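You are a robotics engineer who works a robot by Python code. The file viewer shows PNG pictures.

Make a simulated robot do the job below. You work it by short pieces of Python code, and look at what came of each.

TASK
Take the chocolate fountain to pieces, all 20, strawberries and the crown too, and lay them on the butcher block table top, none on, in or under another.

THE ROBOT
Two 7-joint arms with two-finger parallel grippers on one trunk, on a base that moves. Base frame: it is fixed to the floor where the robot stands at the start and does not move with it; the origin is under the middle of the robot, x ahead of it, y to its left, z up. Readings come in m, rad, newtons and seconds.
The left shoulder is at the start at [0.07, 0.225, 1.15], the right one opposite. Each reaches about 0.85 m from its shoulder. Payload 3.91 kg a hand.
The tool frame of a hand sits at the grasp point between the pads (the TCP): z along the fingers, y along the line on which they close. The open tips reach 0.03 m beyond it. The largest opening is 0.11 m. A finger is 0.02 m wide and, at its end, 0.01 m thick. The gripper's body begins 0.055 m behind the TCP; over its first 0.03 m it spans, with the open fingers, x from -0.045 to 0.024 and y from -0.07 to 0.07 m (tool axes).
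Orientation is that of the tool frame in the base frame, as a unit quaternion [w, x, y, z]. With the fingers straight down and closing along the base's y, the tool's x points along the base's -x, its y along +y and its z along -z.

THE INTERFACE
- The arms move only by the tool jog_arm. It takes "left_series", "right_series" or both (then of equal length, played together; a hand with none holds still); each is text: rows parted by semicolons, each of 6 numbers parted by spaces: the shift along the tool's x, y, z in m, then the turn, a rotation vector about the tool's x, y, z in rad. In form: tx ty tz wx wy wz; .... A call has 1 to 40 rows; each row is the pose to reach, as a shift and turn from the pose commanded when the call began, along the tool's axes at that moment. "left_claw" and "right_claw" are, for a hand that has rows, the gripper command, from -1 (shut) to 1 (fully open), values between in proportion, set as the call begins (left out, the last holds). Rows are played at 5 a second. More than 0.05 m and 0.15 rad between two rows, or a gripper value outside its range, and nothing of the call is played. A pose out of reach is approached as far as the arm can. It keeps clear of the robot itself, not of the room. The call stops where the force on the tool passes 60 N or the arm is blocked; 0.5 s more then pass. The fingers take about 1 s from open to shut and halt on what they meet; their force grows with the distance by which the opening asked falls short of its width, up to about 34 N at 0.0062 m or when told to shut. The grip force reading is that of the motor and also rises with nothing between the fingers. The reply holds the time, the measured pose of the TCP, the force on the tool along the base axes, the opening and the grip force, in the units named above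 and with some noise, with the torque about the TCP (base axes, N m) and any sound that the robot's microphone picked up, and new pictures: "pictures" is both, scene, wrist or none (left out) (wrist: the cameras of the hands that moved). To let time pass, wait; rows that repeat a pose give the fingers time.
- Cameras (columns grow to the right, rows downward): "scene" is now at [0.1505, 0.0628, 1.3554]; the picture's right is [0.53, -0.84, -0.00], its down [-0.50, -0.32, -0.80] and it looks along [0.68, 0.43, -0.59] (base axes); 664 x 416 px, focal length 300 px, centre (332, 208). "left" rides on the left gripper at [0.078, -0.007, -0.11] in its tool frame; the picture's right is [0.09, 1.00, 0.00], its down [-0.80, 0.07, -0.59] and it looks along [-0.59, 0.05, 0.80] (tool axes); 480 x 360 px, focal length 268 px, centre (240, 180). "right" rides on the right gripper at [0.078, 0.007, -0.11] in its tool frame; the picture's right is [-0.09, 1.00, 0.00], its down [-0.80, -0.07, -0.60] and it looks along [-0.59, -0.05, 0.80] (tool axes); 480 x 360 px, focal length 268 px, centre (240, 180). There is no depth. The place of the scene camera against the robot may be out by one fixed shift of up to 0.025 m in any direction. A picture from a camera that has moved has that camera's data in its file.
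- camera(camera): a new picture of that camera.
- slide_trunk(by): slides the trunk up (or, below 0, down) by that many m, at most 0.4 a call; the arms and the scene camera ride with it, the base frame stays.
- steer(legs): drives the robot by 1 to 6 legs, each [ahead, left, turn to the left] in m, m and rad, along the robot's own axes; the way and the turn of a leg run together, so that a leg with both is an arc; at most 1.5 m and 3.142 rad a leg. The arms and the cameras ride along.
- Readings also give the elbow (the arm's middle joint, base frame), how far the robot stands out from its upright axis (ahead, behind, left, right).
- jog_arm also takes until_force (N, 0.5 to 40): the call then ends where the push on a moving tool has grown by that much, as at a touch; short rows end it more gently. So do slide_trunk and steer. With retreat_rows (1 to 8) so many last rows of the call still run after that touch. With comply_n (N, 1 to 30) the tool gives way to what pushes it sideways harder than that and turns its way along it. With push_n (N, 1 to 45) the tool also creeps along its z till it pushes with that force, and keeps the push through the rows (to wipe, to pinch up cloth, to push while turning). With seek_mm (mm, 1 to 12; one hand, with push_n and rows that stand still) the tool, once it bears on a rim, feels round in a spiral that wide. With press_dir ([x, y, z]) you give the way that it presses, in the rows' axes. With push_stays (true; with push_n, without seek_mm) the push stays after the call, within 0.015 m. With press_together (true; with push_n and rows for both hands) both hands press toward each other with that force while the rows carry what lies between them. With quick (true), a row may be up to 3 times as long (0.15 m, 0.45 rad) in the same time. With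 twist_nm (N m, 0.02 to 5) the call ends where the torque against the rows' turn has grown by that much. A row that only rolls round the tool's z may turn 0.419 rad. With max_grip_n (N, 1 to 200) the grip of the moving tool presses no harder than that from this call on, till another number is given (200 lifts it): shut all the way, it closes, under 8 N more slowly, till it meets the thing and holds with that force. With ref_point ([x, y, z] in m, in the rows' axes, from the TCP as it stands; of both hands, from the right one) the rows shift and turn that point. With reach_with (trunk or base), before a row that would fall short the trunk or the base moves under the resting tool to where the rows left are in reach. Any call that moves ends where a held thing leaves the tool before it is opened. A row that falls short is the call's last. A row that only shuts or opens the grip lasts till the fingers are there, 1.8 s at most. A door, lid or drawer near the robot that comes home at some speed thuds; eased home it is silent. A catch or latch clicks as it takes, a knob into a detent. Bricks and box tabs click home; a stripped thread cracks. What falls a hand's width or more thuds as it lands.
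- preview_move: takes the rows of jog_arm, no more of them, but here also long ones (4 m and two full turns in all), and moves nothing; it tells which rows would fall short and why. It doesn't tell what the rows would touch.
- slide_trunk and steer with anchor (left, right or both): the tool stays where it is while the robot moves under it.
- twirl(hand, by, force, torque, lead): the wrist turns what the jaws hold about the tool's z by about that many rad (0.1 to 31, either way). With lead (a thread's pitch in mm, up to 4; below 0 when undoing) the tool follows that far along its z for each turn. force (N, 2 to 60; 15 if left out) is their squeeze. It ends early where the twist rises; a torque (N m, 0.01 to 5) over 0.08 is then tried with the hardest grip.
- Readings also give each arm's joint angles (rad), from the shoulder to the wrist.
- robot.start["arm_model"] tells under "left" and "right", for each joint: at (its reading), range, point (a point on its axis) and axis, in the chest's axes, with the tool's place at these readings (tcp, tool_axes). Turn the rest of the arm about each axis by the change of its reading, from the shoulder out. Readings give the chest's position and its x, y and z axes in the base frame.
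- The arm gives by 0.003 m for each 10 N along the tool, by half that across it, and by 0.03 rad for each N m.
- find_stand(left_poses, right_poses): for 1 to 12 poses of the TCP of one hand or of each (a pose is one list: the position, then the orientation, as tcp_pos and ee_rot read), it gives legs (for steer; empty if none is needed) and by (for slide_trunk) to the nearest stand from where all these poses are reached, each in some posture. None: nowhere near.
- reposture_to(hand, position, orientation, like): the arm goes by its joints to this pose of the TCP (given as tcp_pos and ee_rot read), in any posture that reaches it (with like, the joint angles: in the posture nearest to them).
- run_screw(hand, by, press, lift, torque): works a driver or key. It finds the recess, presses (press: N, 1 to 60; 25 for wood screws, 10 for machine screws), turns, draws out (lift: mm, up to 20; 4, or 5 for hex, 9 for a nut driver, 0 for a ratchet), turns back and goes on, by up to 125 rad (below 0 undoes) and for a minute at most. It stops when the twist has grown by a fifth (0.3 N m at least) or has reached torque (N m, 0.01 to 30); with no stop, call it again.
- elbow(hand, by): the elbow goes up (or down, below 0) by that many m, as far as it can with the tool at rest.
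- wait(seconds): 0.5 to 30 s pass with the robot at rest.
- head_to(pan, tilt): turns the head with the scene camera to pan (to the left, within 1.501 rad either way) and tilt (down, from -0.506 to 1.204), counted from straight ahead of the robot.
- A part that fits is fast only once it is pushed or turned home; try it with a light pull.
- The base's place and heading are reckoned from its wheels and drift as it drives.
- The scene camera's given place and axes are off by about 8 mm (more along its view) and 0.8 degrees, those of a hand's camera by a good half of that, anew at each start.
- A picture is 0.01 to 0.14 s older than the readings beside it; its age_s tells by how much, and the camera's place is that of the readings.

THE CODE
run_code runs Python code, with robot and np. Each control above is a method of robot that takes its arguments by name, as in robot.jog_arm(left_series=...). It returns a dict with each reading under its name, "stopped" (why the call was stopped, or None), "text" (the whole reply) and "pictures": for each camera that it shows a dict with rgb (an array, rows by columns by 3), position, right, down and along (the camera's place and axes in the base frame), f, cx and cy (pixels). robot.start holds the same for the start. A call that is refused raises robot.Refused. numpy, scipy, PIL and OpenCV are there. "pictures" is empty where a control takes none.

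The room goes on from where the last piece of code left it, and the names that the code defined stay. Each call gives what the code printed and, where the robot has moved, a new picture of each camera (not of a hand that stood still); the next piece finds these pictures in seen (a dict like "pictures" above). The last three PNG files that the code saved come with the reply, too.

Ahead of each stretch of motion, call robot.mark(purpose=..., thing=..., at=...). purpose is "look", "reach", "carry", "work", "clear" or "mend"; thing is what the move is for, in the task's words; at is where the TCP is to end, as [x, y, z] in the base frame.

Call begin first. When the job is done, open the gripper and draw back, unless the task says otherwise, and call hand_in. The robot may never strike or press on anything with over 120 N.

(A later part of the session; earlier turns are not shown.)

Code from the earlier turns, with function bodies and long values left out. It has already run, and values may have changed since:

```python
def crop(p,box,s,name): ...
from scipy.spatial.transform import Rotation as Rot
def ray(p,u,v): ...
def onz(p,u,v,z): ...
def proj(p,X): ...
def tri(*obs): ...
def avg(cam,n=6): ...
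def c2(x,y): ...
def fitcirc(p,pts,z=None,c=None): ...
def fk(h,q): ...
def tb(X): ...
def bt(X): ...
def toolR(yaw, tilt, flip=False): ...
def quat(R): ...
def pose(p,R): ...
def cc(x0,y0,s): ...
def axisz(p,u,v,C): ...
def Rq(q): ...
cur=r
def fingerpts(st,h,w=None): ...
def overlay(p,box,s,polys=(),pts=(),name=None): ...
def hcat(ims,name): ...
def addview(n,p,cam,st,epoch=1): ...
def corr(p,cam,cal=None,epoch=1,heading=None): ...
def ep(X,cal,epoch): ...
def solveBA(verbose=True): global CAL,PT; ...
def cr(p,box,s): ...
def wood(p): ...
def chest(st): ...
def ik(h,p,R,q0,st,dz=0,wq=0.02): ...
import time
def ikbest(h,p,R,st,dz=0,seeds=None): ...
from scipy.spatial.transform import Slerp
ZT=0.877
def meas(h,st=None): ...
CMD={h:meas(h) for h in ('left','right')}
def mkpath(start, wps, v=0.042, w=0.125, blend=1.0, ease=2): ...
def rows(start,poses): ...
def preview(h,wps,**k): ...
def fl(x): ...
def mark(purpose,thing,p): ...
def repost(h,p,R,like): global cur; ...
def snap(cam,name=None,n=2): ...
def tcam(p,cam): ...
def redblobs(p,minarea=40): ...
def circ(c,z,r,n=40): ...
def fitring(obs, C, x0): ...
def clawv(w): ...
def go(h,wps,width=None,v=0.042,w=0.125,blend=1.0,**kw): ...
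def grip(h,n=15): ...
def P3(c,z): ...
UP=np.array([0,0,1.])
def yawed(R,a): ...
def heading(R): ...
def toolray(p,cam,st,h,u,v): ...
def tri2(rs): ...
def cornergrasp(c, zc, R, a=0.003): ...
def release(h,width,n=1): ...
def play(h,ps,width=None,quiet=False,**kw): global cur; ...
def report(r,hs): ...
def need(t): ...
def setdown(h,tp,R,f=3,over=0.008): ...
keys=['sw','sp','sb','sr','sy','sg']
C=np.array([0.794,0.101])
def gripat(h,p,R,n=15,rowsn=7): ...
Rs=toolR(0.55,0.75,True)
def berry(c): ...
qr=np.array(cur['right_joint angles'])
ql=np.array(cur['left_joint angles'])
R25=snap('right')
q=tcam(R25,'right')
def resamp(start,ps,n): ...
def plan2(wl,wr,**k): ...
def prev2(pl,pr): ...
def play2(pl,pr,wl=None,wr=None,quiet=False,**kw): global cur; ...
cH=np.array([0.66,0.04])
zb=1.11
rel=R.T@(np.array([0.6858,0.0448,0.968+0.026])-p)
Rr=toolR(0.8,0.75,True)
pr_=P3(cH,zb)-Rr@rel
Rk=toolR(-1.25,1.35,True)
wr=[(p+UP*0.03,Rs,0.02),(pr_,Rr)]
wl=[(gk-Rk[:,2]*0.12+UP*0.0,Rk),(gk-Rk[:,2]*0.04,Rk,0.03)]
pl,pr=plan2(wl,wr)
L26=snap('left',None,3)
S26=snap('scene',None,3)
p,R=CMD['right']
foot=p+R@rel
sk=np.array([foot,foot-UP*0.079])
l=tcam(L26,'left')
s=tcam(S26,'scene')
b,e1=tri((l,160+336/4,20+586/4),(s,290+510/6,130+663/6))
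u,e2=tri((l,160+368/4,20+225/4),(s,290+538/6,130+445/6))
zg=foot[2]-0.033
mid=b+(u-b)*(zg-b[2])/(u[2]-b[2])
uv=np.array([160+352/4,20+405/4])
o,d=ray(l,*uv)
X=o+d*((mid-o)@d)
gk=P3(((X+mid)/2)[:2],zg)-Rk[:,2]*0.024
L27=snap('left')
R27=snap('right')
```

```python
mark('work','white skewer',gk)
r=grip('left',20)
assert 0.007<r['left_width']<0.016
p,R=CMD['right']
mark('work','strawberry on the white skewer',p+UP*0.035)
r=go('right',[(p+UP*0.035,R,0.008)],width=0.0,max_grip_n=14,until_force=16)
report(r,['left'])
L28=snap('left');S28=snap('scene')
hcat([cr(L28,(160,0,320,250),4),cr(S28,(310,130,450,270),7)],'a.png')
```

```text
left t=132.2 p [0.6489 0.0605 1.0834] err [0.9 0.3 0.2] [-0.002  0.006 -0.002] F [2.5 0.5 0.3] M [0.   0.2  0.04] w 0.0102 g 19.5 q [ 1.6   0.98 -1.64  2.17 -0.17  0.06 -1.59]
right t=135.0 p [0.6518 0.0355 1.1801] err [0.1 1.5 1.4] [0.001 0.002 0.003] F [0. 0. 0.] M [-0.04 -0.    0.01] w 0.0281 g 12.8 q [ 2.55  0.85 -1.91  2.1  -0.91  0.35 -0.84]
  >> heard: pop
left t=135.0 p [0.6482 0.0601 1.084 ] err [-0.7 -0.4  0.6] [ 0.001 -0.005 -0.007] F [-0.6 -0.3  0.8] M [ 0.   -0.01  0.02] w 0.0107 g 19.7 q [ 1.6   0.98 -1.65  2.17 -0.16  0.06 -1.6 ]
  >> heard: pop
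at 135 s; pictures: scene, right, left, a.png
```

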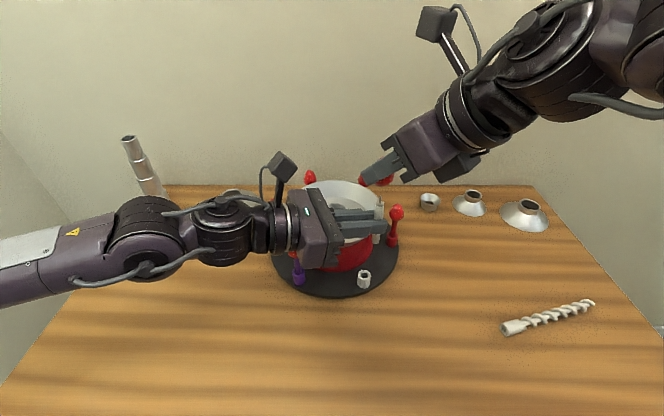

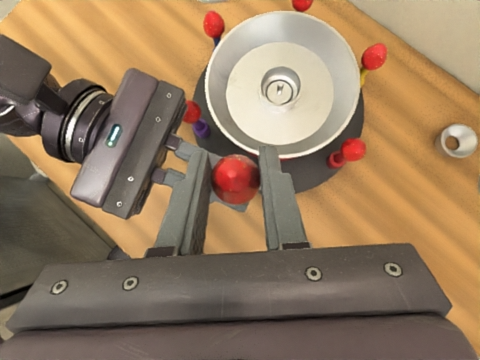

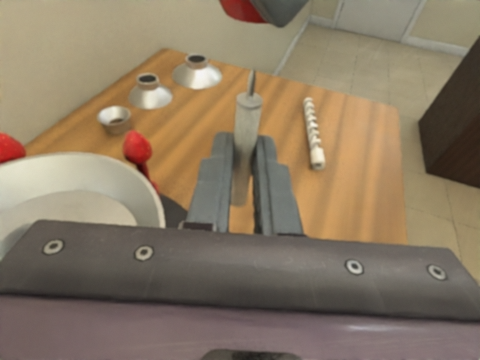

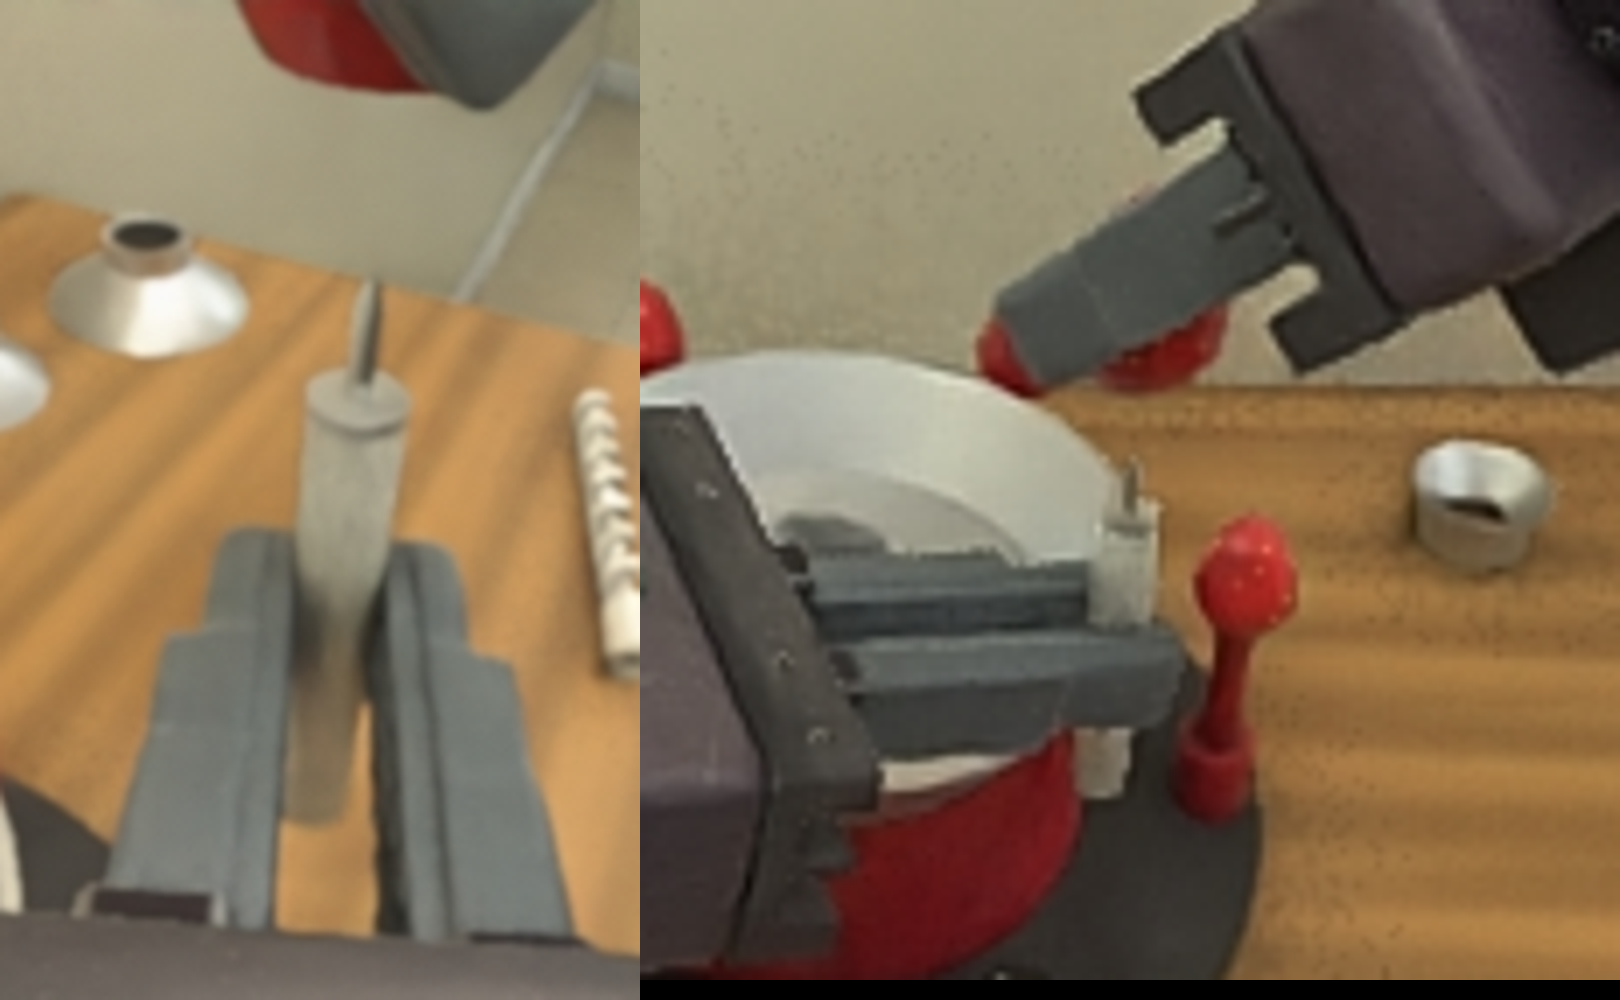

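```python
def laypose(c,psi,tg=1.35,s=0.024):
    R=toolR(psi,tg-np.pi/2,True);p=P3(c,0)-R[:,2]*s
    p[2]=ZT+0.03*np.cos(tg-np.pi/2)+0.01*abs(np.sin(tg-np.pi/2))+0.001
    return p,R
def berrypose(c,psi,rel,tilt=0.75):
    R=toolR(psi,tilt,True);return P3(c,ZT)-R@rel,R
tl,Rl=laypose([0.545,0.08],-0.7)
tr,Rr=berrypose([0.77,-0.375],-0.05,rel)
pL,RL=CMD['left'];pR,RR=CMD['right']
wl=[(np.array([0.59,0.10,1.07]),toolR(-1.0,0.75,True)),(tl+UP*0.07,Rl),(tl+UP*0.009,Rl,0.03)]
wr=[(np.array([0.69,-0.10,1.17]),toolR(0.5,0.75,True)),(tr+UP*0.09,Rr),(tr+UP*0.009,Rr,0.03)]
pl,pr=plan2(wl,wr);t=prev2(pl,pr);print(t);need(t)
mark('carry','white skewer and its strawberry',tl)
play2(pl,pr)
mark('carry','white skewer',tl)
print(setdown('left',tl,Rl,f=2.5),tl)
mark('carry','strawberry',tr)
print(setdown('right',tr,Rr,f=2.5),tr)
```

```text
every row is in reach
left t=139.8 p [0.5486 0.0767 0.9181] err [-0.4  0.1 -0.4] [ 0.003 -0.002 -0.005] F [0.1 0.2 0.4] M [-0.03 -0.02 -0.04] w 0.0107 g 19.3 q [ 2.09  0.   -2.01  1.77 -1.18  0.61 -0.58]
right t=139.8 p [ 0.7637 -0.3734  0.9169] err [ 2.9 -0.4 -1.7] [ 0.002 -0.005  0.006] F [ 0.1  0.4 -0.3] M [ 0.   -0.01  0.01] w 0.0281 g 13.4 q [ 2.04  1.46 -2.21  1.71 -0.65 -0.18 -1.34]
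left t=141.1 p [0.5497 0.0764 0.9127] err [ 0.7 -0.2 11.2] [ 0.004 -0.001  0.001] F [0.6 0.8 0.4] M [ 0.02 -0.02  0.01] w 0.0107 g 19.3 q [ 2.08 -0.   -2.01  1.76 -1.18  0.6  -0.57]
  >> stopped in row 4 (left hand): the force on the tool changed by as much as was asked; the commanded pose now lies on the row's line, as far along as the tool got
True [0.549  0.0766 0.9095]
right t=142.3 p [ 0.7626 -0.3739  0.9092] err [ 1.8 -0.9  7.6] [ 0.002 -0.005  0.006] F [-0.6  0.3  1.3] M [ 0.   -0.01  0.  ] w 0.0281 g 12.9 q [ 2.02  1.45 -2.21  1.71 -0.63 -0.18 -1.34]
  >> stopped in row 4 (right hand): the force on the tool changed by as much as was asked; the commanded pose now lies on the row's line, as far along as the tool got
True [ 0.7608 -0.373   0.9096]
at 142 s; pictures: scene, right, left
```

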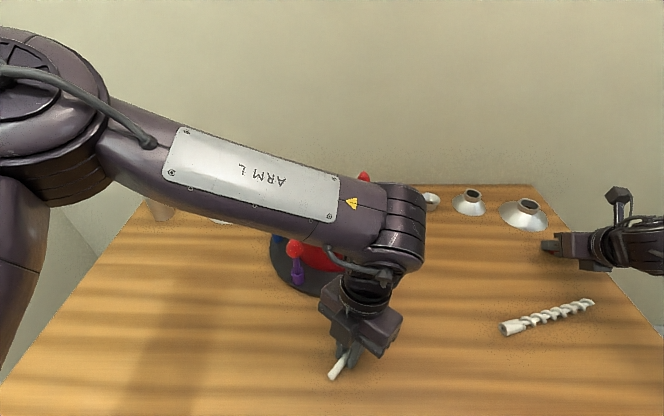

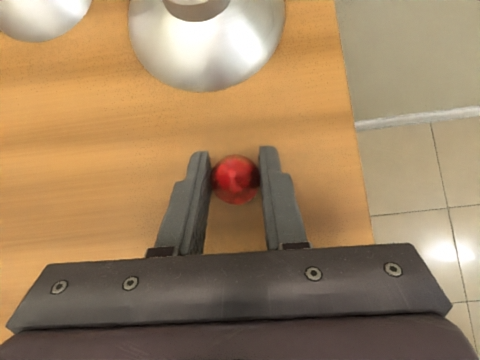

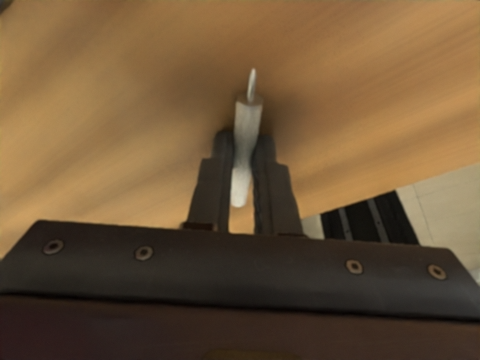

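```python
mark('clear','white skewer and its strawberry',CMD['left'][0]+UP*0.08)
play2([CMD['left']],[CMD['right']],wl=0.032,wr=0.05,quiet=True)
a=snap('left',None,1);time.sleep(1.5);b=snap('left',None,1);c=snap('right',None,1)
hcat([cr(a,(170,40,320,240),4),cr(b,(170,40,320,240),4),cr(c,(170,100,300,240),4)],'a.png')
```

```text
at 143 s; pictures: scene, right, left, a.png
```

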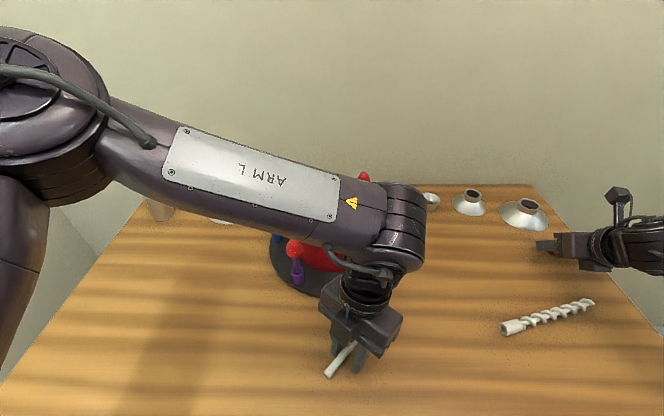

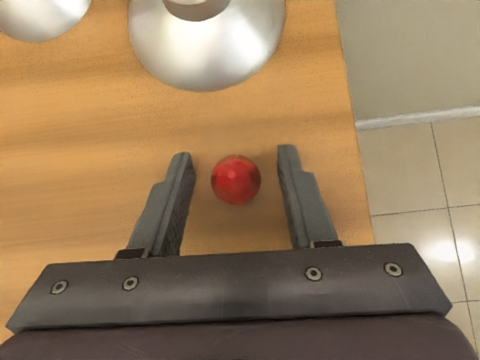

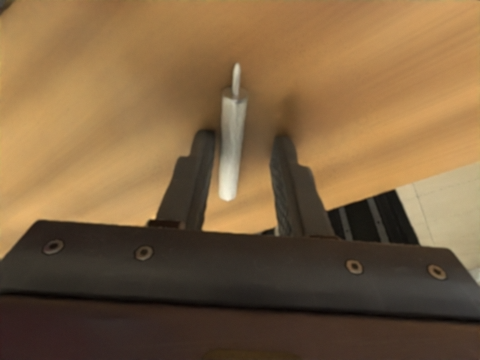

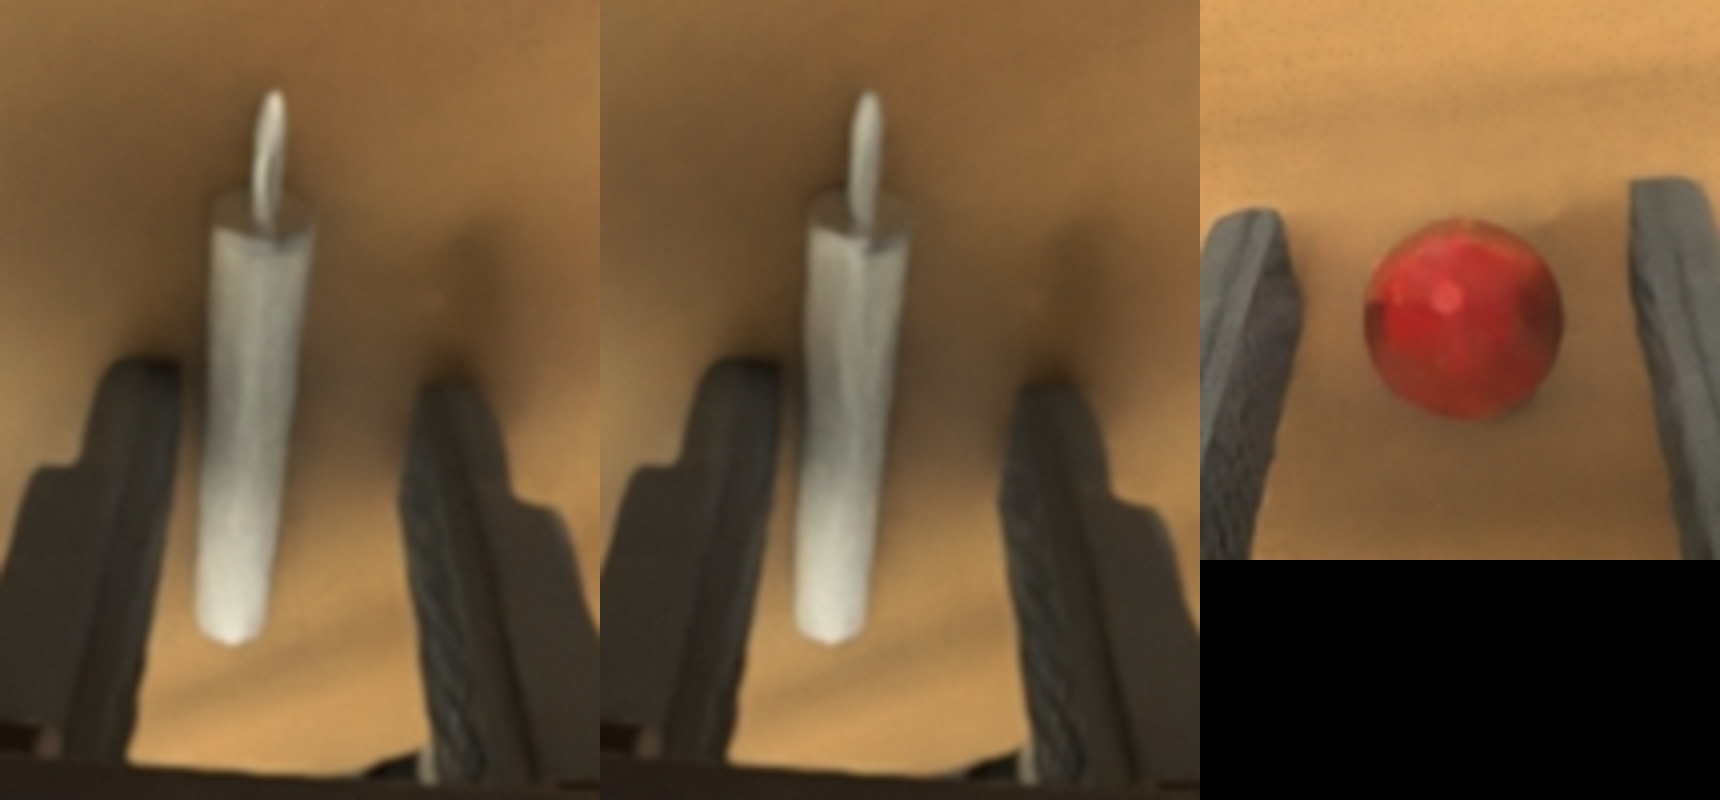

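```python
Rb=toolR(-0.55,0.7,True)
gb=cornergrasp(C,0.9625,Rb,0.002);print(gb)
pL,RL=CMD['left'];pR,RR=CMD['right']
wl=[(pL+UP*0.05,RL,0.025),(np.array([0.62,0.16,1.09]),toolR(-0.6,0.35,True)),(gb-Rb[:,2]*0.09+UP*0.015,Rb),(gb-Rb[:,2]*0.04+UP*0.01,Rb,0.03)]
wait_r=np.array([0.68,-0.17,1.08])
wr=[(pR-RR[:,2]*0.035+UP*0.02,RR,0.025),(wait_r,toolR(0.5,0.75,True))]
pl,pr=plan2(wl,wr);t=prev2(pl,pr);print(t);need(t)
mark('reach','bowl',gb)
play2(pl[:3],pr[:3],quiet=True) if False else None
play2(pl,pr)
L29=snap('left');S29=snap('scene')
overlay(tcam(L29,'left'),(100,40,380,260),4,[circ(C,0.975,0.029),circ(C,0.956,0.029),circ(C,0.9885,0.0988)],name='a.png')
```

```text
[0.7863 0.1057 0.9911]
every row is in reach
left t=146.7 p [0.764  0.1197 1.0313] err [-0.3  0.5 -0.4] [0.001 0.002 0.003] F [-0.1 -0.4  0.7] M [-0.02 -0.   -0.02] w 0.0316 g 0.0 q [ 2.14  0.52 -2.01  1.82 -0.8  -0.04 -0.77]
right t=146.7 p [ 0.68   -0.1694  1.0801] err [0.  0.6 0.1] [-0.003 -0.    -0.002] F [-0.1  1.2 -0.9] M [-0.01 -0.    0.  ] w 0.05 g 0.1 q [ 2.23  1.43 -1.82  2.16 -1.13  0.1  -1.24]
at 147 s; pictures: scene, right, left, a.png
```

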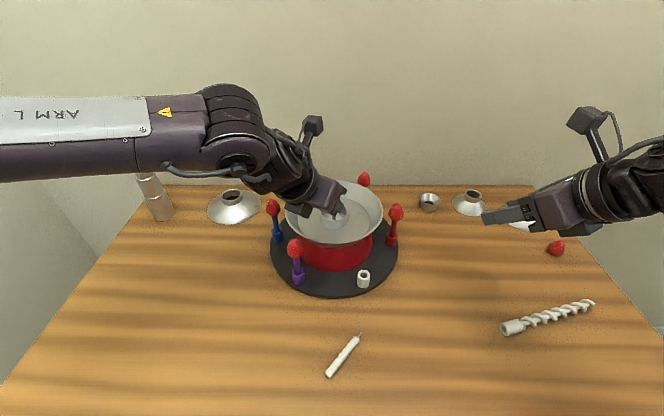

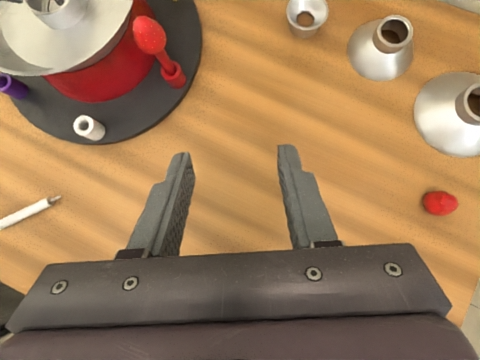

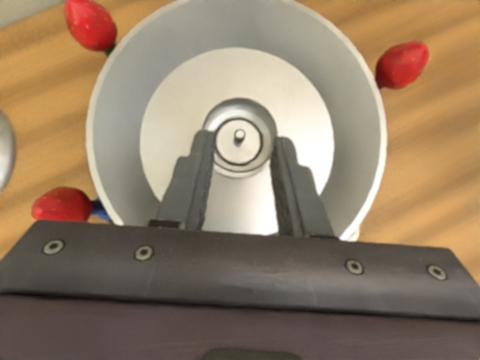

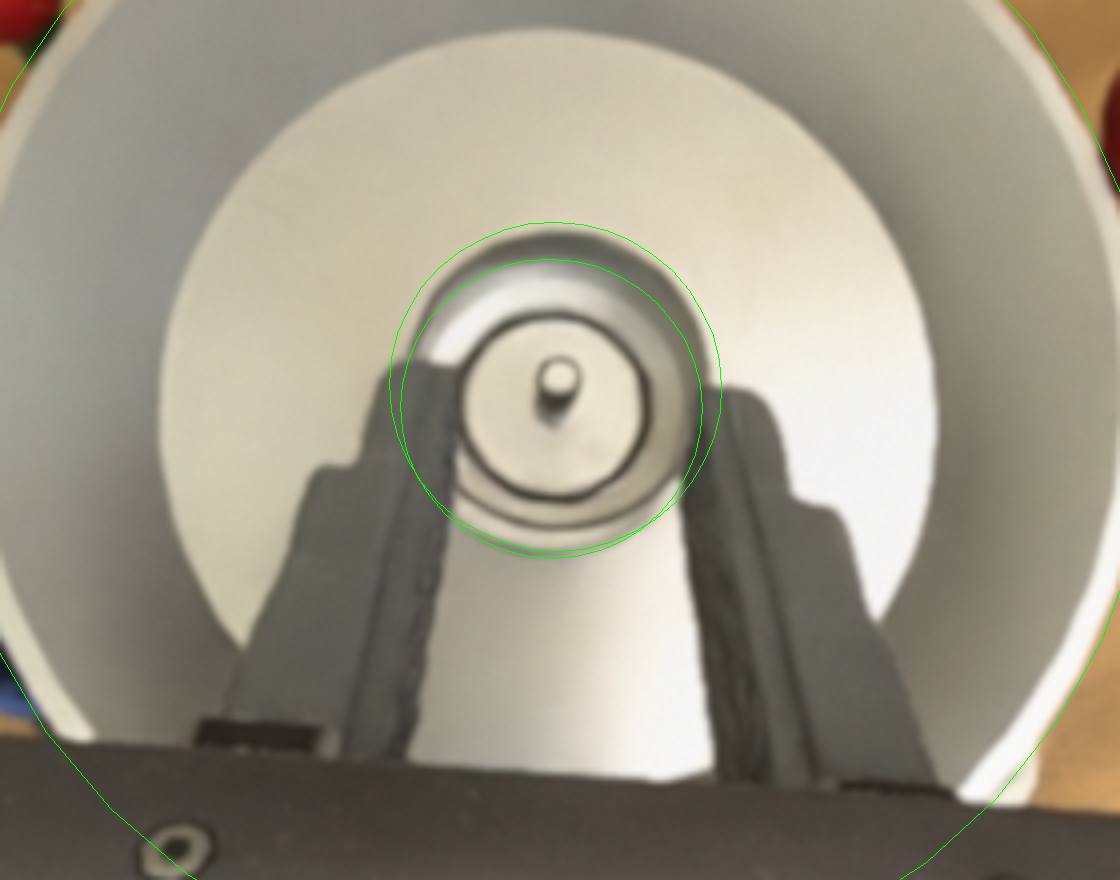

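```python
p,R=CMD['left']
go('left',[(p+(gb-p)*0.3,Rb,0.004),(gb,Rb,0.012)],width=0.08)
mark('work','bowl',gb+UP*0.08)
r=grip('left',28)
assert 0.052<r['left_width']<0.062
gm=CMD['left'][0].copy();Rm=CMD['left'][1];gbowl=gm.copy()
r=go('left',[(gm+UP*0.022,Rm,0.006)],until_force=10)
S30=snap('scene',None,3);R30=snap('right',None,2)
hcat([cr(S30,(260,160,410,310),6),cr(R30,(0,0,220,160),4)],'a.png')
```

```text
left t=149.8 p [0.7857 0.1048 0.9906] err [-0.6 -0.9 -0.5] [-0.002 -0.001 -0.002] F [0.2 0.4 1.1] M [ 0.02 -0.02  0.  ] w 0.0801 g 0.1 q [ 2.04  0.45 -2.04  1.72 -0.73 -0.1  -0.82]
left t=151.2 p [0.7865 0.1058 0.9906] err [0.8 1.  0. ] [ 0.001 -0.003  0.001] F [ 3.4  0.9 -0.1] M [0.1  0.07 0.02] w 0.0576 g 27.1 q [ 2.04  0.45 -2.04  1.72 -0.73 -0.09 -0.82]
left t=152.8 p [0.7869 0.1049 1.0117] err [ 0.5 -0.9 -0.9] [ 0.001  0.004 -0.003] F [ 1.1  0.6 -3.3] M [ 0.02 -0.01  0.03] w 0.0576 g 27.1 q [ 2.07  0.46 -2.01  1.71 -0.77 -0.06 -0.81]
at 153 s; pictures: scene, left, a.png
```

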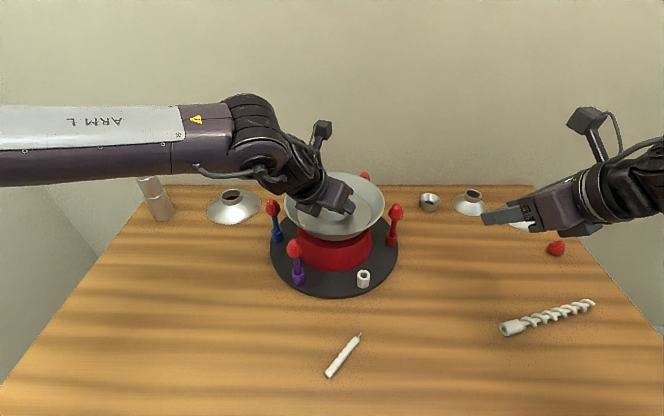

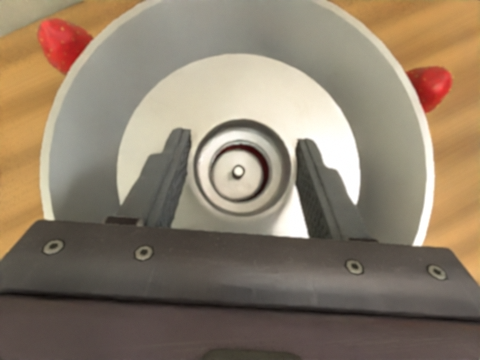

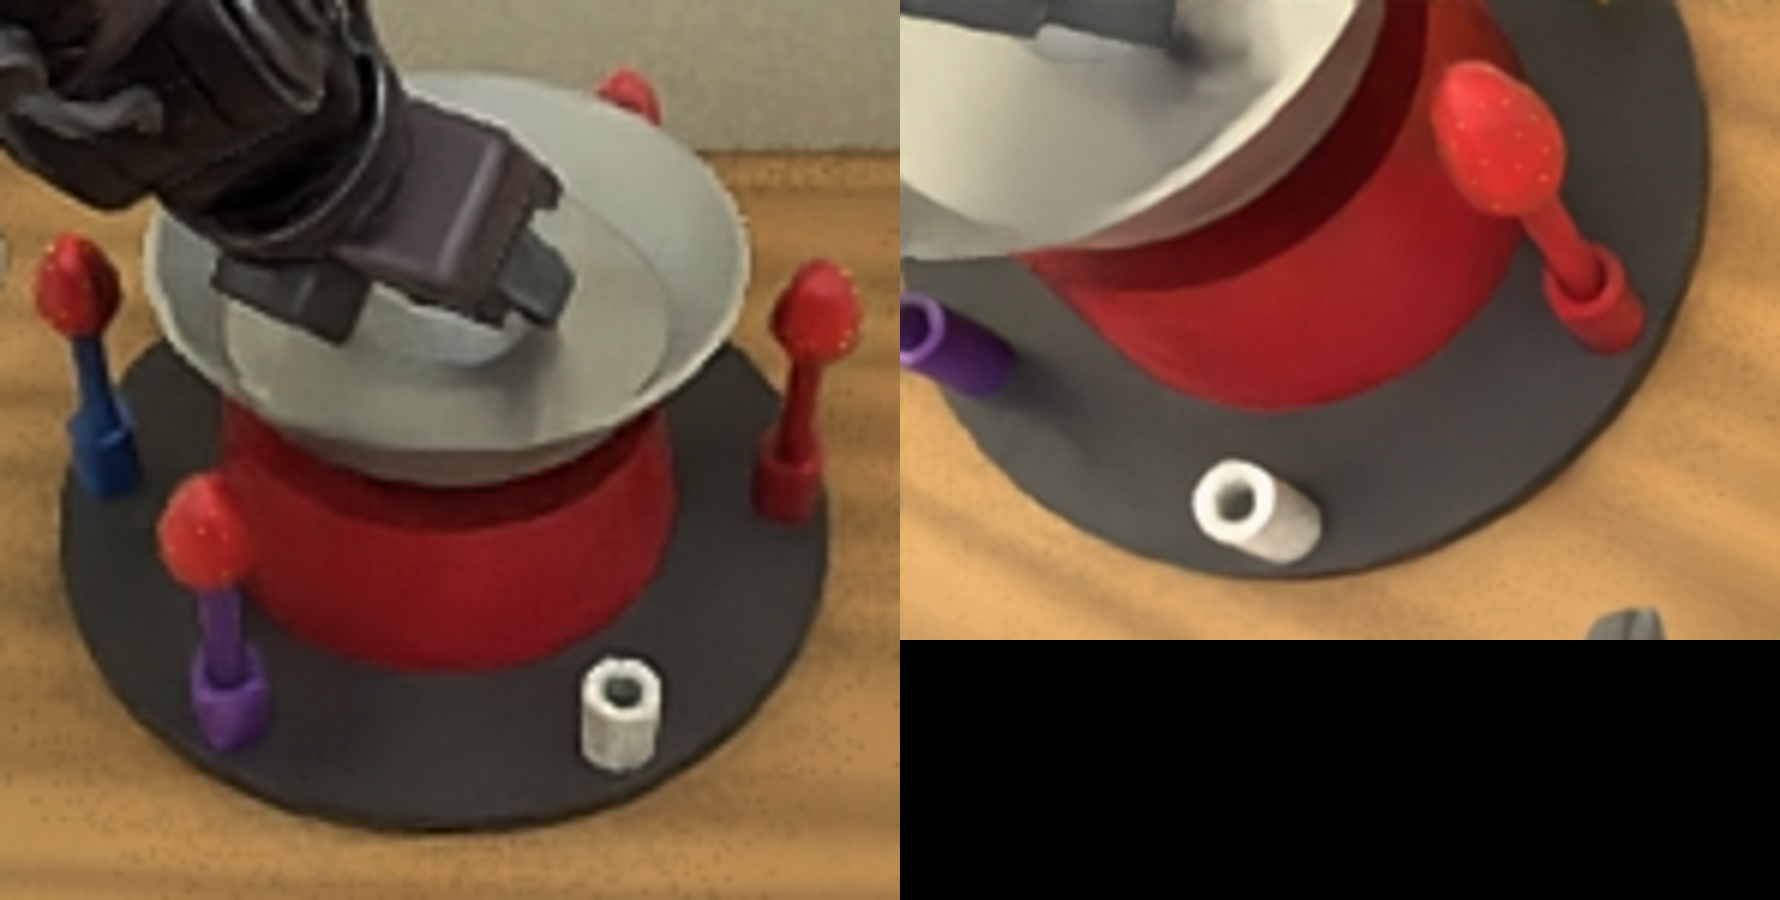

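```python
Rp=toolR(-0.1,0.7,True)
cb=[0.625,0.485]
tp=cornergrasp(cb,ZT+0.0125,Rp,0.002);print(tp)
wps=[(gbowl+UP*0.10,Rb,0.025),(np.array([0.68,0.36,1.085]),toolR(-0.3,0.7,True)),(tp+UP*0.09,Rp),(tp+UP*0.014,Rp,0.03)]
t=preview('left',wps);print(t);need(t)
mark('carry','bowl',tp)
go('left',wps)
print(setdown('left',tp,Rp,f=4,over=0.012))
S31=snap('scene','S31',4)
cr(S31,(255,160,415,310),7).save('a.png')
```

```text
[0.616  0.4859 0.9181]
every row is in reach
left t=157.6 p [0.616  0.4844 0.9327] err [ 0.  -1.5  0.6] [-0.002 -0.003 -0.001] F [ 0.2 -0.3 -2.9] M [-0.02  0.02  0.  ] w 0.0576 g 27.0 q [ 2.22  1.96 -2.14  2.27 -1.05 -0.3  -1.44]
left t=159.0 p [0.6156 0.4876 0.9214] err [-0.4  1.7 15.3] [-0.    -0.004 -0.   ] F [ 0.6  0.3 -3.1] M [0.03 0.07 0.  ] w 0.0576 g 26.9 q [ 2.2   1.96 -2.16  2.26 -1.   -0.31 -1.47]
  >> stopped in row 5 (left hand): the force on the tool changed by as much as was asked; the commanded pose now lies on the row's line, as far along as the tool got
True
at 159 s; pictures: scene, left, a.png
```

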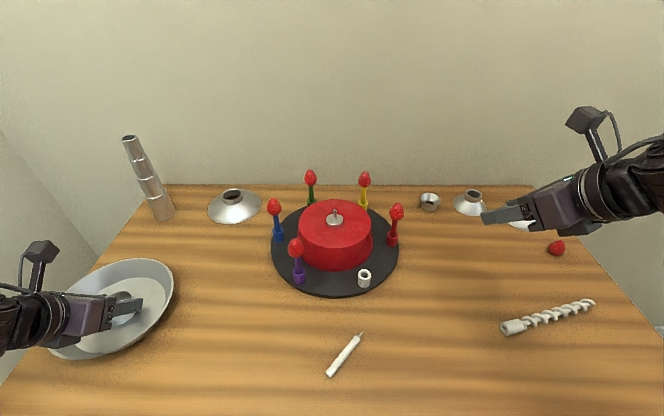

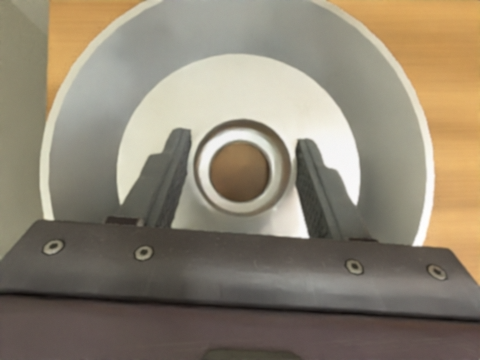

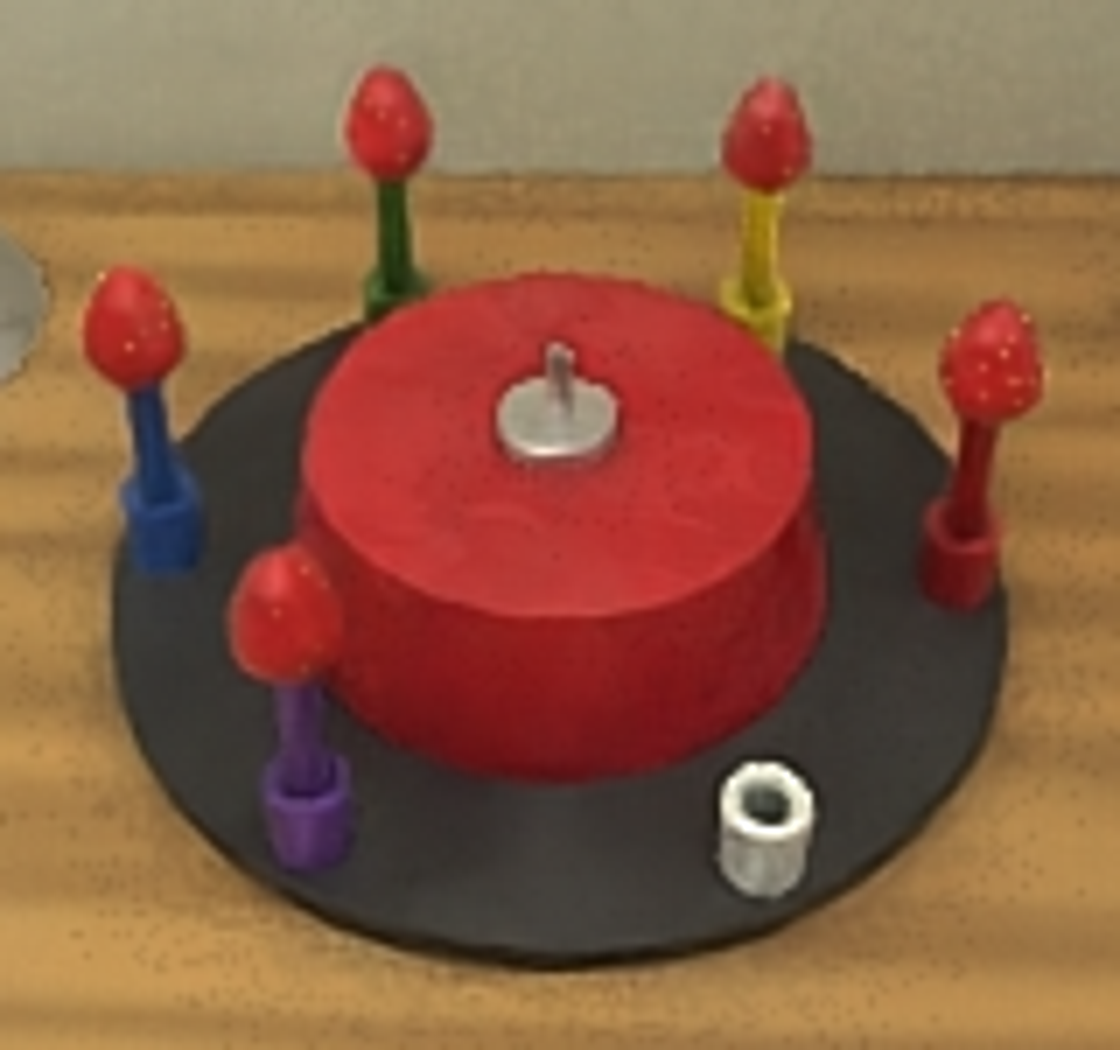

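```python
from scipy.spatial import cKDTree
def boxpts(x,y,z,d=0.008):
    ax=[np.linspace(a,b,max(2,int(np.ceil((b-a)/d))+1)) for a,b in (x,y,z)]
    G_=np.stack(np.meshgrid(*ax,indexing='ij'),-1);m=np.zeros(G_.shape[:3],bool)
    m[[0,-1]]=1;m[:,[0,-1]]=1;m[:,:,[0,-1]]=1;return G_[m]
a_=np.linspace(0,2*np.pi,24,endpoint=False)
BODY=np.vstack([boxpts((-.026,.026),(-.07,.07),(-.10,-.055)),boxpts((-.047,-.02),(-.022,.022),(-.115,-.055)),boxpts((.058,.105),(-.028,.028),(-.14,-.09))]+[np.stack([.047*np.cos(a_),.047*np.sin(a_),np.full(24,z)],1) for z in np.arange(-.11,-.24,-.015)])
def fingers(w): return np.vstack([boxpts((-.01,.01),(w/2,w/2+.012),(-.055,.03),.005),boxpts((-.01,.01),(-w/2-.012,-w/2),(-.055,.03),.005)])
OBS={'plate':(C,.141,.889),'housing':(C,.078,.952),'pin':(C,.005,.982),'crown':([.93,-.14],.026,.906),'t3':([.9325,-.245],.042,.917),'t2':([.89,-.365],.055,.92),'t1':([.925,.36],.068,.92),'column':([.8935,.524],.024,1.09),'bowl':([.625,.487],.1,.917),'berry_w':([.772,-.376],.015,.916)}
for k in keys: OBS['cup'+k]=(PT[k][:2],.012,.919)
for k in keys[1:]: OBS[k]=(PT[k][:2],.016,1.006)
def clear(poses,w,skip=(),st=None):
    pts=np.vstack([BODY,fingers(w)]);out={}
    for i,(p,R) in enumerate(poses):
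        W_=pts@R.T+p
        for k,(c,r_,zt) in OBS.items():
            if k in skip: continue
            d=np.hypot(np.maximum(np.linalg.norm(W_[:,:2]-c,axis=1)-r_,0),np.maximum(W_[:,2]-zt,0)).min()
            if d<out.get(k,(9,))[0]: out[k]=(round(float(d),3),i)
    return {k:v for k,v in out.items() if v[0]<0.03}
def handgap(pl,pr,wl=0.05,wr=0.05):
    A_=np.vstack([BODY,fingers(wl)]);B_=np.vstack([BODY,fingers(wr)])
    return min((round(float(cKDTree(A_@a[1].T+a[0]).query(B_@b[1].T+b[0])[0].min()),3),i) for i,(a,b) in enumerate(zip(pl,pr)))
ZB={'left':0.002,'right':0.0}
def holdpose(h,c,yaw):
    R=toolR(yaw,1.35,True);return P3(c,0.941+ZB[h])-R[:,2]*0.0245,R
def pluckpose(h,c,yaw,tilt=0.75):
    R=toolR(yaw,tilt,True);return cornergrasp(c,0.9725+ZB[h],R,0.002),R
JOB={'sp':('left',-1.15,0.85,.75),'sr':('right',1.15,-0.8,.75),'sy':('right',1.3,-0.6,.8),'sb':('left',-1.15,0.8,.75),'sg':('left',-1.3,0.6,.8)}
other={'left':'right','right':'left'}
for k,(h,yh,yp,tp_) in JOB.items():
    H_=holdpose(h,PT[k][:2],yh);P_=pluckpose(other[h],PT[k][:2],yp,tp_)
    qa=ik(h,*H_,np.array([1.5,1,-1.7,1.8,-.2,0,-1.5]),cur);qb=ik(other[h],*P_,np.array([2,.6,-1.9,1.8,-.8,0,-1]),cur)
    print(k,clear([H_],0.036,[k]),clear([P_],0.052,[k]),handgap([H_],[P_],0.036,0.052),round(qa[3],2),round(qb[3],2),np.round(qa[4][3:6],2).tolist())
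```

```text
sp {'housing': (0.026, 0), 'cupsp': (0.014, 0)} {'housing': (0.021, 0)} (0.011, 0) 0.5 0.57 [[0.36, 0.6, 1.11], [0.56, 0.41, 1.01], [0.6, 0.36, 0.99]]
sr {'cupsr': (0.013, 0)} {} (0.016, 0) 0.89 0.65 [[0.41, -0.38, 1.1], [0.64, -0.25, 1.01], [0.7, -0.21, 0.99]]
sy {'plate': (0.029, 0), 'housing': (0.014, 0), 'cupsr': (0.017, 0), 'cupsy': (0.013, 0), 'sr': (0.005, 0)} {'sr': (0.028, 0), 'sg': (0.024, 0)} (0.016, 0) 0.86 0.61 [[0.51, -0.27, 1.1], [0.78, -0.19, 1.01], [0.84, -0.17, 0.99]]
sb {'housing': (0.027, 0), 'bowl': (0.028, 0), 'cupsb': (0.014, 0)} {'sp': (0.019, 0)} (0.012, 0) 0.93 0.61 [[0.41, 0.57, 1.11], [0.65, 0.45, 1.02], [0.71, 0.41, 0.99]]
sg {'plate': (0.027, 0), 'housing': (0.013, 0), 't1': (0.008, 0), 'cupsb': (0.016, 0), 'cupsg': (0.014, 0), 'sb': (0.0, 0)} {'sy': (0.018, 0)} (0.013, 0) 0.81 0.61 [[0.52, 0.45, 1.1], [0.78, 0.38, 1.02], [0.85, 0.36, 0.99]]
at 159 s; pictures: none, as the robot has not moved
```

```python
NAME={'sp':'purple','sr':'red','sy':'yellow','sb':'blue','sg':'green'}
def approach(k,pre_h,pre_p,dry=False,wid=None):
    h,yh,yp,tp_=JOB[k];o=other[h]
    gh,Rh=holdpose(h,PT[k][:2],yh);gp,Rp_=pluckpose(o,PT[k][:2],yp,tp_)
    W_={h:pre_h+[(gh-Rh[:,2]*0.075+UP*0.03,Rh),(gh-Rh[:,2]*0.028+UP*0.002,Rh,0.03)],o:pre_p+[(gp-Rp_[:,2]*0.085+UP*0.01,Rp_),(gp-Rp_[:,2]*0.035,Rp_,0.03)]}
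    pl,pr=plan2(W_['left'],W_['right']);P_={'left':pl,'right':pr}
    print(len(pl),'hold',clear(P_[h],cur[h+'_width'],[k]),'pluck',clear(P_[o],cur[o+'_width'],[k]),'gap',handgap(pl,pr))
    fin={h:[(gh,Rh)],o:[(gp,Rp_)]}
    t=prev2(pl+fin['left'],pr+fin['right']) if len(pl)<40 else prev2(pl,pr);print(t)
    if dry: return
    need(t)
    mark('reach',NAME[k]+' skewer and its strawberry',gh)
    play2(pl,pr)
    look(k)
def look(k,name='a.png'):
    global LA
    h=JOB[k][0];o=other[h];c=PT[k][:2]
    LA={x:tcam(snap(x,None,2),x) for x in ('left','right')}
    m=[np.array([P3(c,0.918),P3(c,0.968)]),circ(c,0.981,0.015),circ(c,0.918,0.012)]
    hcat([overlay(LA[h],(165,20,315,240),4,m),overlay(LA[o],(165,80,315,240),5,m)],name)
def goin(k,ch=None,cp=None):
    h,yh,yp,tp_=JOB[k];o=other[h]
    gh,Rh=holdpose(h,PT[k][:2] if ch is None else ch,yh);gp,Rp_=pluckpose(o,PT[k][:2] if cp is None else cp,yp,tp_)
    W_={h:[(gh,Rh,0.014)],o:[(gp,Rp_,0.016)]};w={h:0.036,o:0.052}
    pl,pr=plan2(W_['left'],W_['right'])
    play2(pl,pr,wl=w['left'],wr=w['right'])
pL,RL=CMD['left']
mark('clear','bowl',pL-RL[:,2]*0.04+UP*0.03)
release('left',0.074)
pL,RL=CMD['left']
approach('sp',[(pL-RL[:,2]*0.025+UP*0.04,RL,0.025),(np.array([0.625,0.39,1.03]),toolR(-0.6,1.0,True))],[])
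```

```text
17 hold {'bowl': (0.0, 0)} pluck {} gap (0.036, 16)
every row is in reach
left t=164.4 p [0.6699 0.2164 0.957 ] err [0.8 0.4 0.5] [-0.007  0.001  0.002] F [ 0.9 -0.3 -0.4] M [ 0.01  0.02 -0.03] w 0.0734 g 0.1 q [ 1.67  1.3  -2.16  2.06  0.14  0.37 -1.88]
right t=164.4 p [0.6681 0.144  1.0248] err [ 0.6  0.6 -1.3] [-0.001  0.002 -0.006] F [ 0.3 -0.7  0. ] M [-0.04 -0.01  0.04] w 0.05 g 0.0 q [ 2.04  0.56 -1.81  2.05 -0.81 -0.13 -0.87]
at 164 s; pictures: scene, right, left, a.png
```

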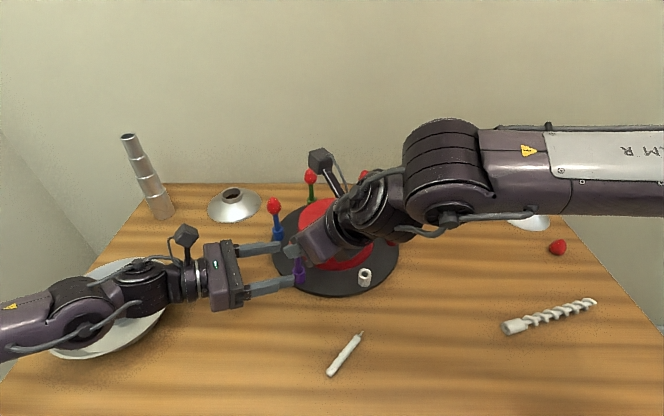

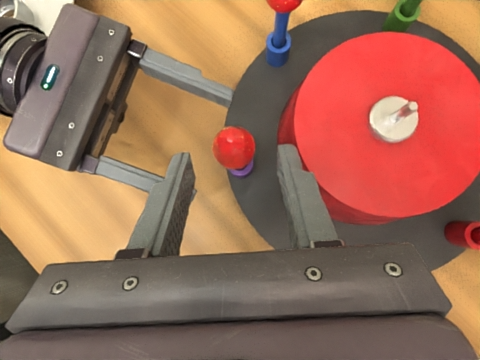

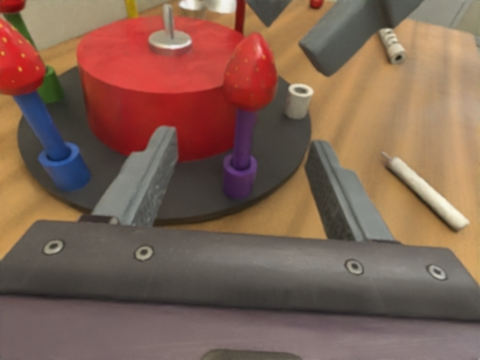

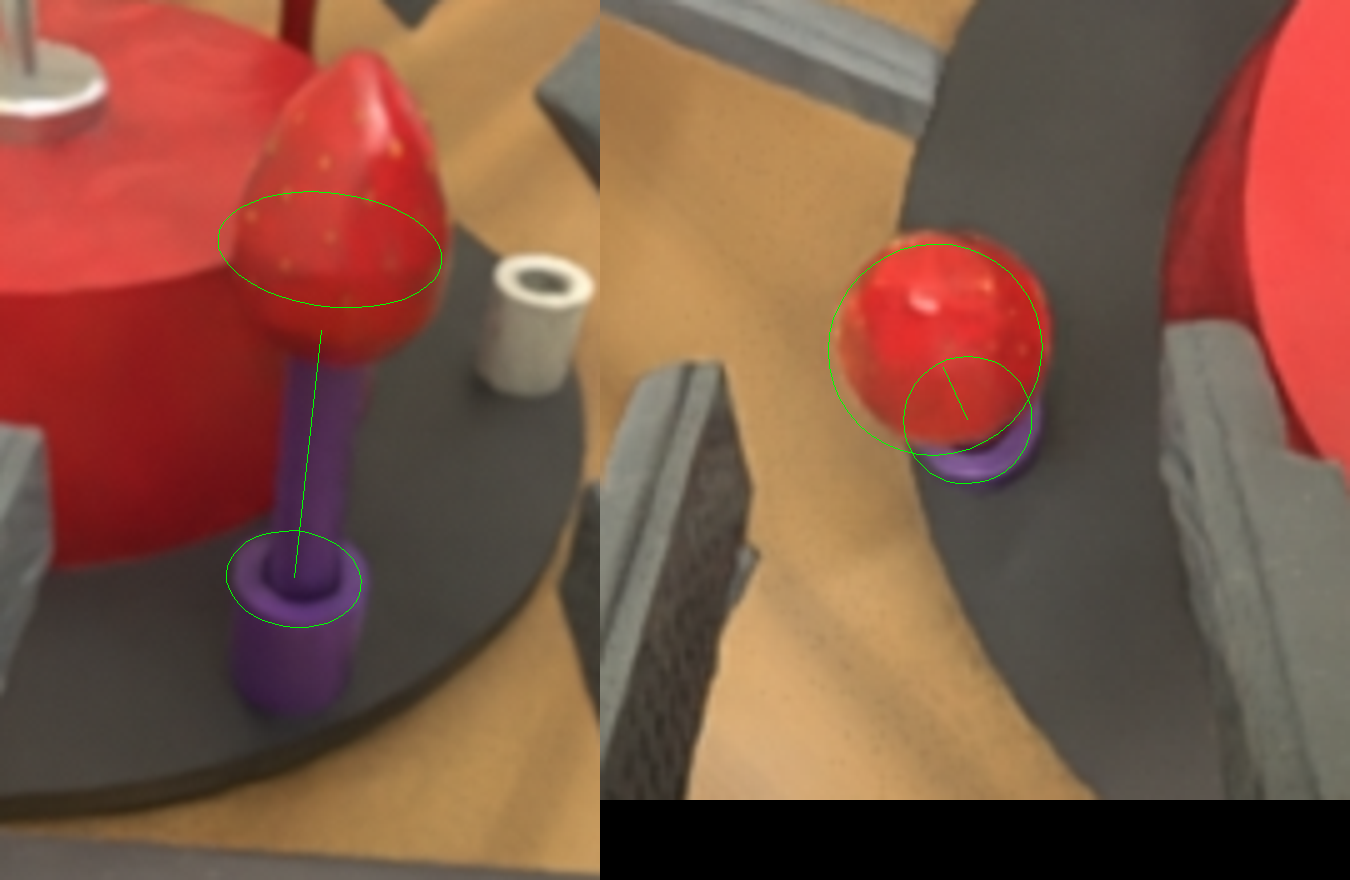

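```python
def corrk(k,dxh,dxp,dyp):
    # offsets in the enlarged pictures: holder (x4) across, plucker (x5) across and down
    h,yh,yp,tp_=JOB[k];o=other[h];c=PT[k][:2]
    X=P3(c,0.941);uv=proj(LA[h],X);o_,d=ray(LA[h],uv[0]+dxh/4,uv[1]);Y=o_+d*((X-o_)@d)
    uv=proj(LA[o],P3(c,0.982));Q=onz(LA[o],uv[0]+dxp/5,uv[1]+dyp/5,0.982)
    dh=np.array([np.cos(yh),np.sin(yh)]);ch=Y[:2]+dh*((Q[:2]-Y[:2])@dh)*0.5
    print('hold',ch,'pluck',Q[:2]);return ch,Q[:2]
def pluck(k):
    global REL
    h=JOB[k][0];o=other[h]
    mark('work',NAME[k]+' skewer and its strawberry',CMD[o][0]+UP*0.03)
    r=play2([CMD['left']],[CMD['right']],wl=0.0,wr=0.0,max_grip_n=15)
    assert 0.008<r[h+'_width']<0.014 and 0.025<r[o+'_width']<0.032
    p,R=CMD[o];REL=R.T@(P3(CP,0.968+ZB[o])-p)
    r=go(o,[(p+UP*0.028,R,0.008)],until_force=16)
    a=snap(h,None,2);b=snap(o,None,1)
    hcat([cr(a,(165,0,315,240),4),cr(b,(165,80,315,240),5)],'a.png')
ch,CP=corrk('sp',10,8,-8)
goin('sp',ch,CP)
pluck('sp')
```

```text
hold [0.6888 0.1682] pluck [0.6917 0.1692]
left t=165.9 p [0.6792 0.1886 0.949 ] err [ 0.2 -1.5  0.6] [ 0.    -0.002  0.003] F [-0.5  0.3 -0.5] M [ 0.    0.01 -0.02] w 0.0354 g 0.0 q [ 1.63  1.19 -2.14  2.04  0.18  0.3  -1.86]
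right t=165.9 p [0.6846 0.1608 1.0007] err [-0.1 -0.5  0.2] [ 0.003 -0.     0.004] F [-0.6  0.5  0.4] M [-0.03 -0.01 -0.01] w 0.0522 g 0.1 q [ 1.97  0.49 -1.84  1.97 -0.76 -0.17 -0.92]
left t=167.7 p [0.68   0.1898 0.9477] err [ 0.8  1.3 -1.3] [-0.001 -0.001  0.003] F [2.4 0.2 0.9] M [ 0.   -0.12  0.06] w 0.0108 g 14.8 q [ 1.63  1.19 -2.14  2.03  0.18  0.3  -1.86]
right t=167.7 p [0.6843 0.1612 1.0012] err [-0.3  0.3  0.5] [-0.003 -0.001  0.004] F [-0.9  1.2  1.9] M [ 0.   -0.02  0.05] w 0.0287 g 13.5 q [ 1.97  0.49 -1.84  1.97 -0.76 -0.17 -0.92]
right t=169.4 p [0.6856 0.1615 1.0285] err [ 1.2  0.3 -0.7] [-0.002  0.002 -0.001] F [-0.2 -0.2  0.7] M [-0.01 -0.    0.  ] w 0.0287 g 12.9 q [ 2.02  0.49 -1.8   1.96 -0.81 -0.11 -0.9 ]
  >> heard: pop
at 169 s; pictures: scene, right, left, a.png
```

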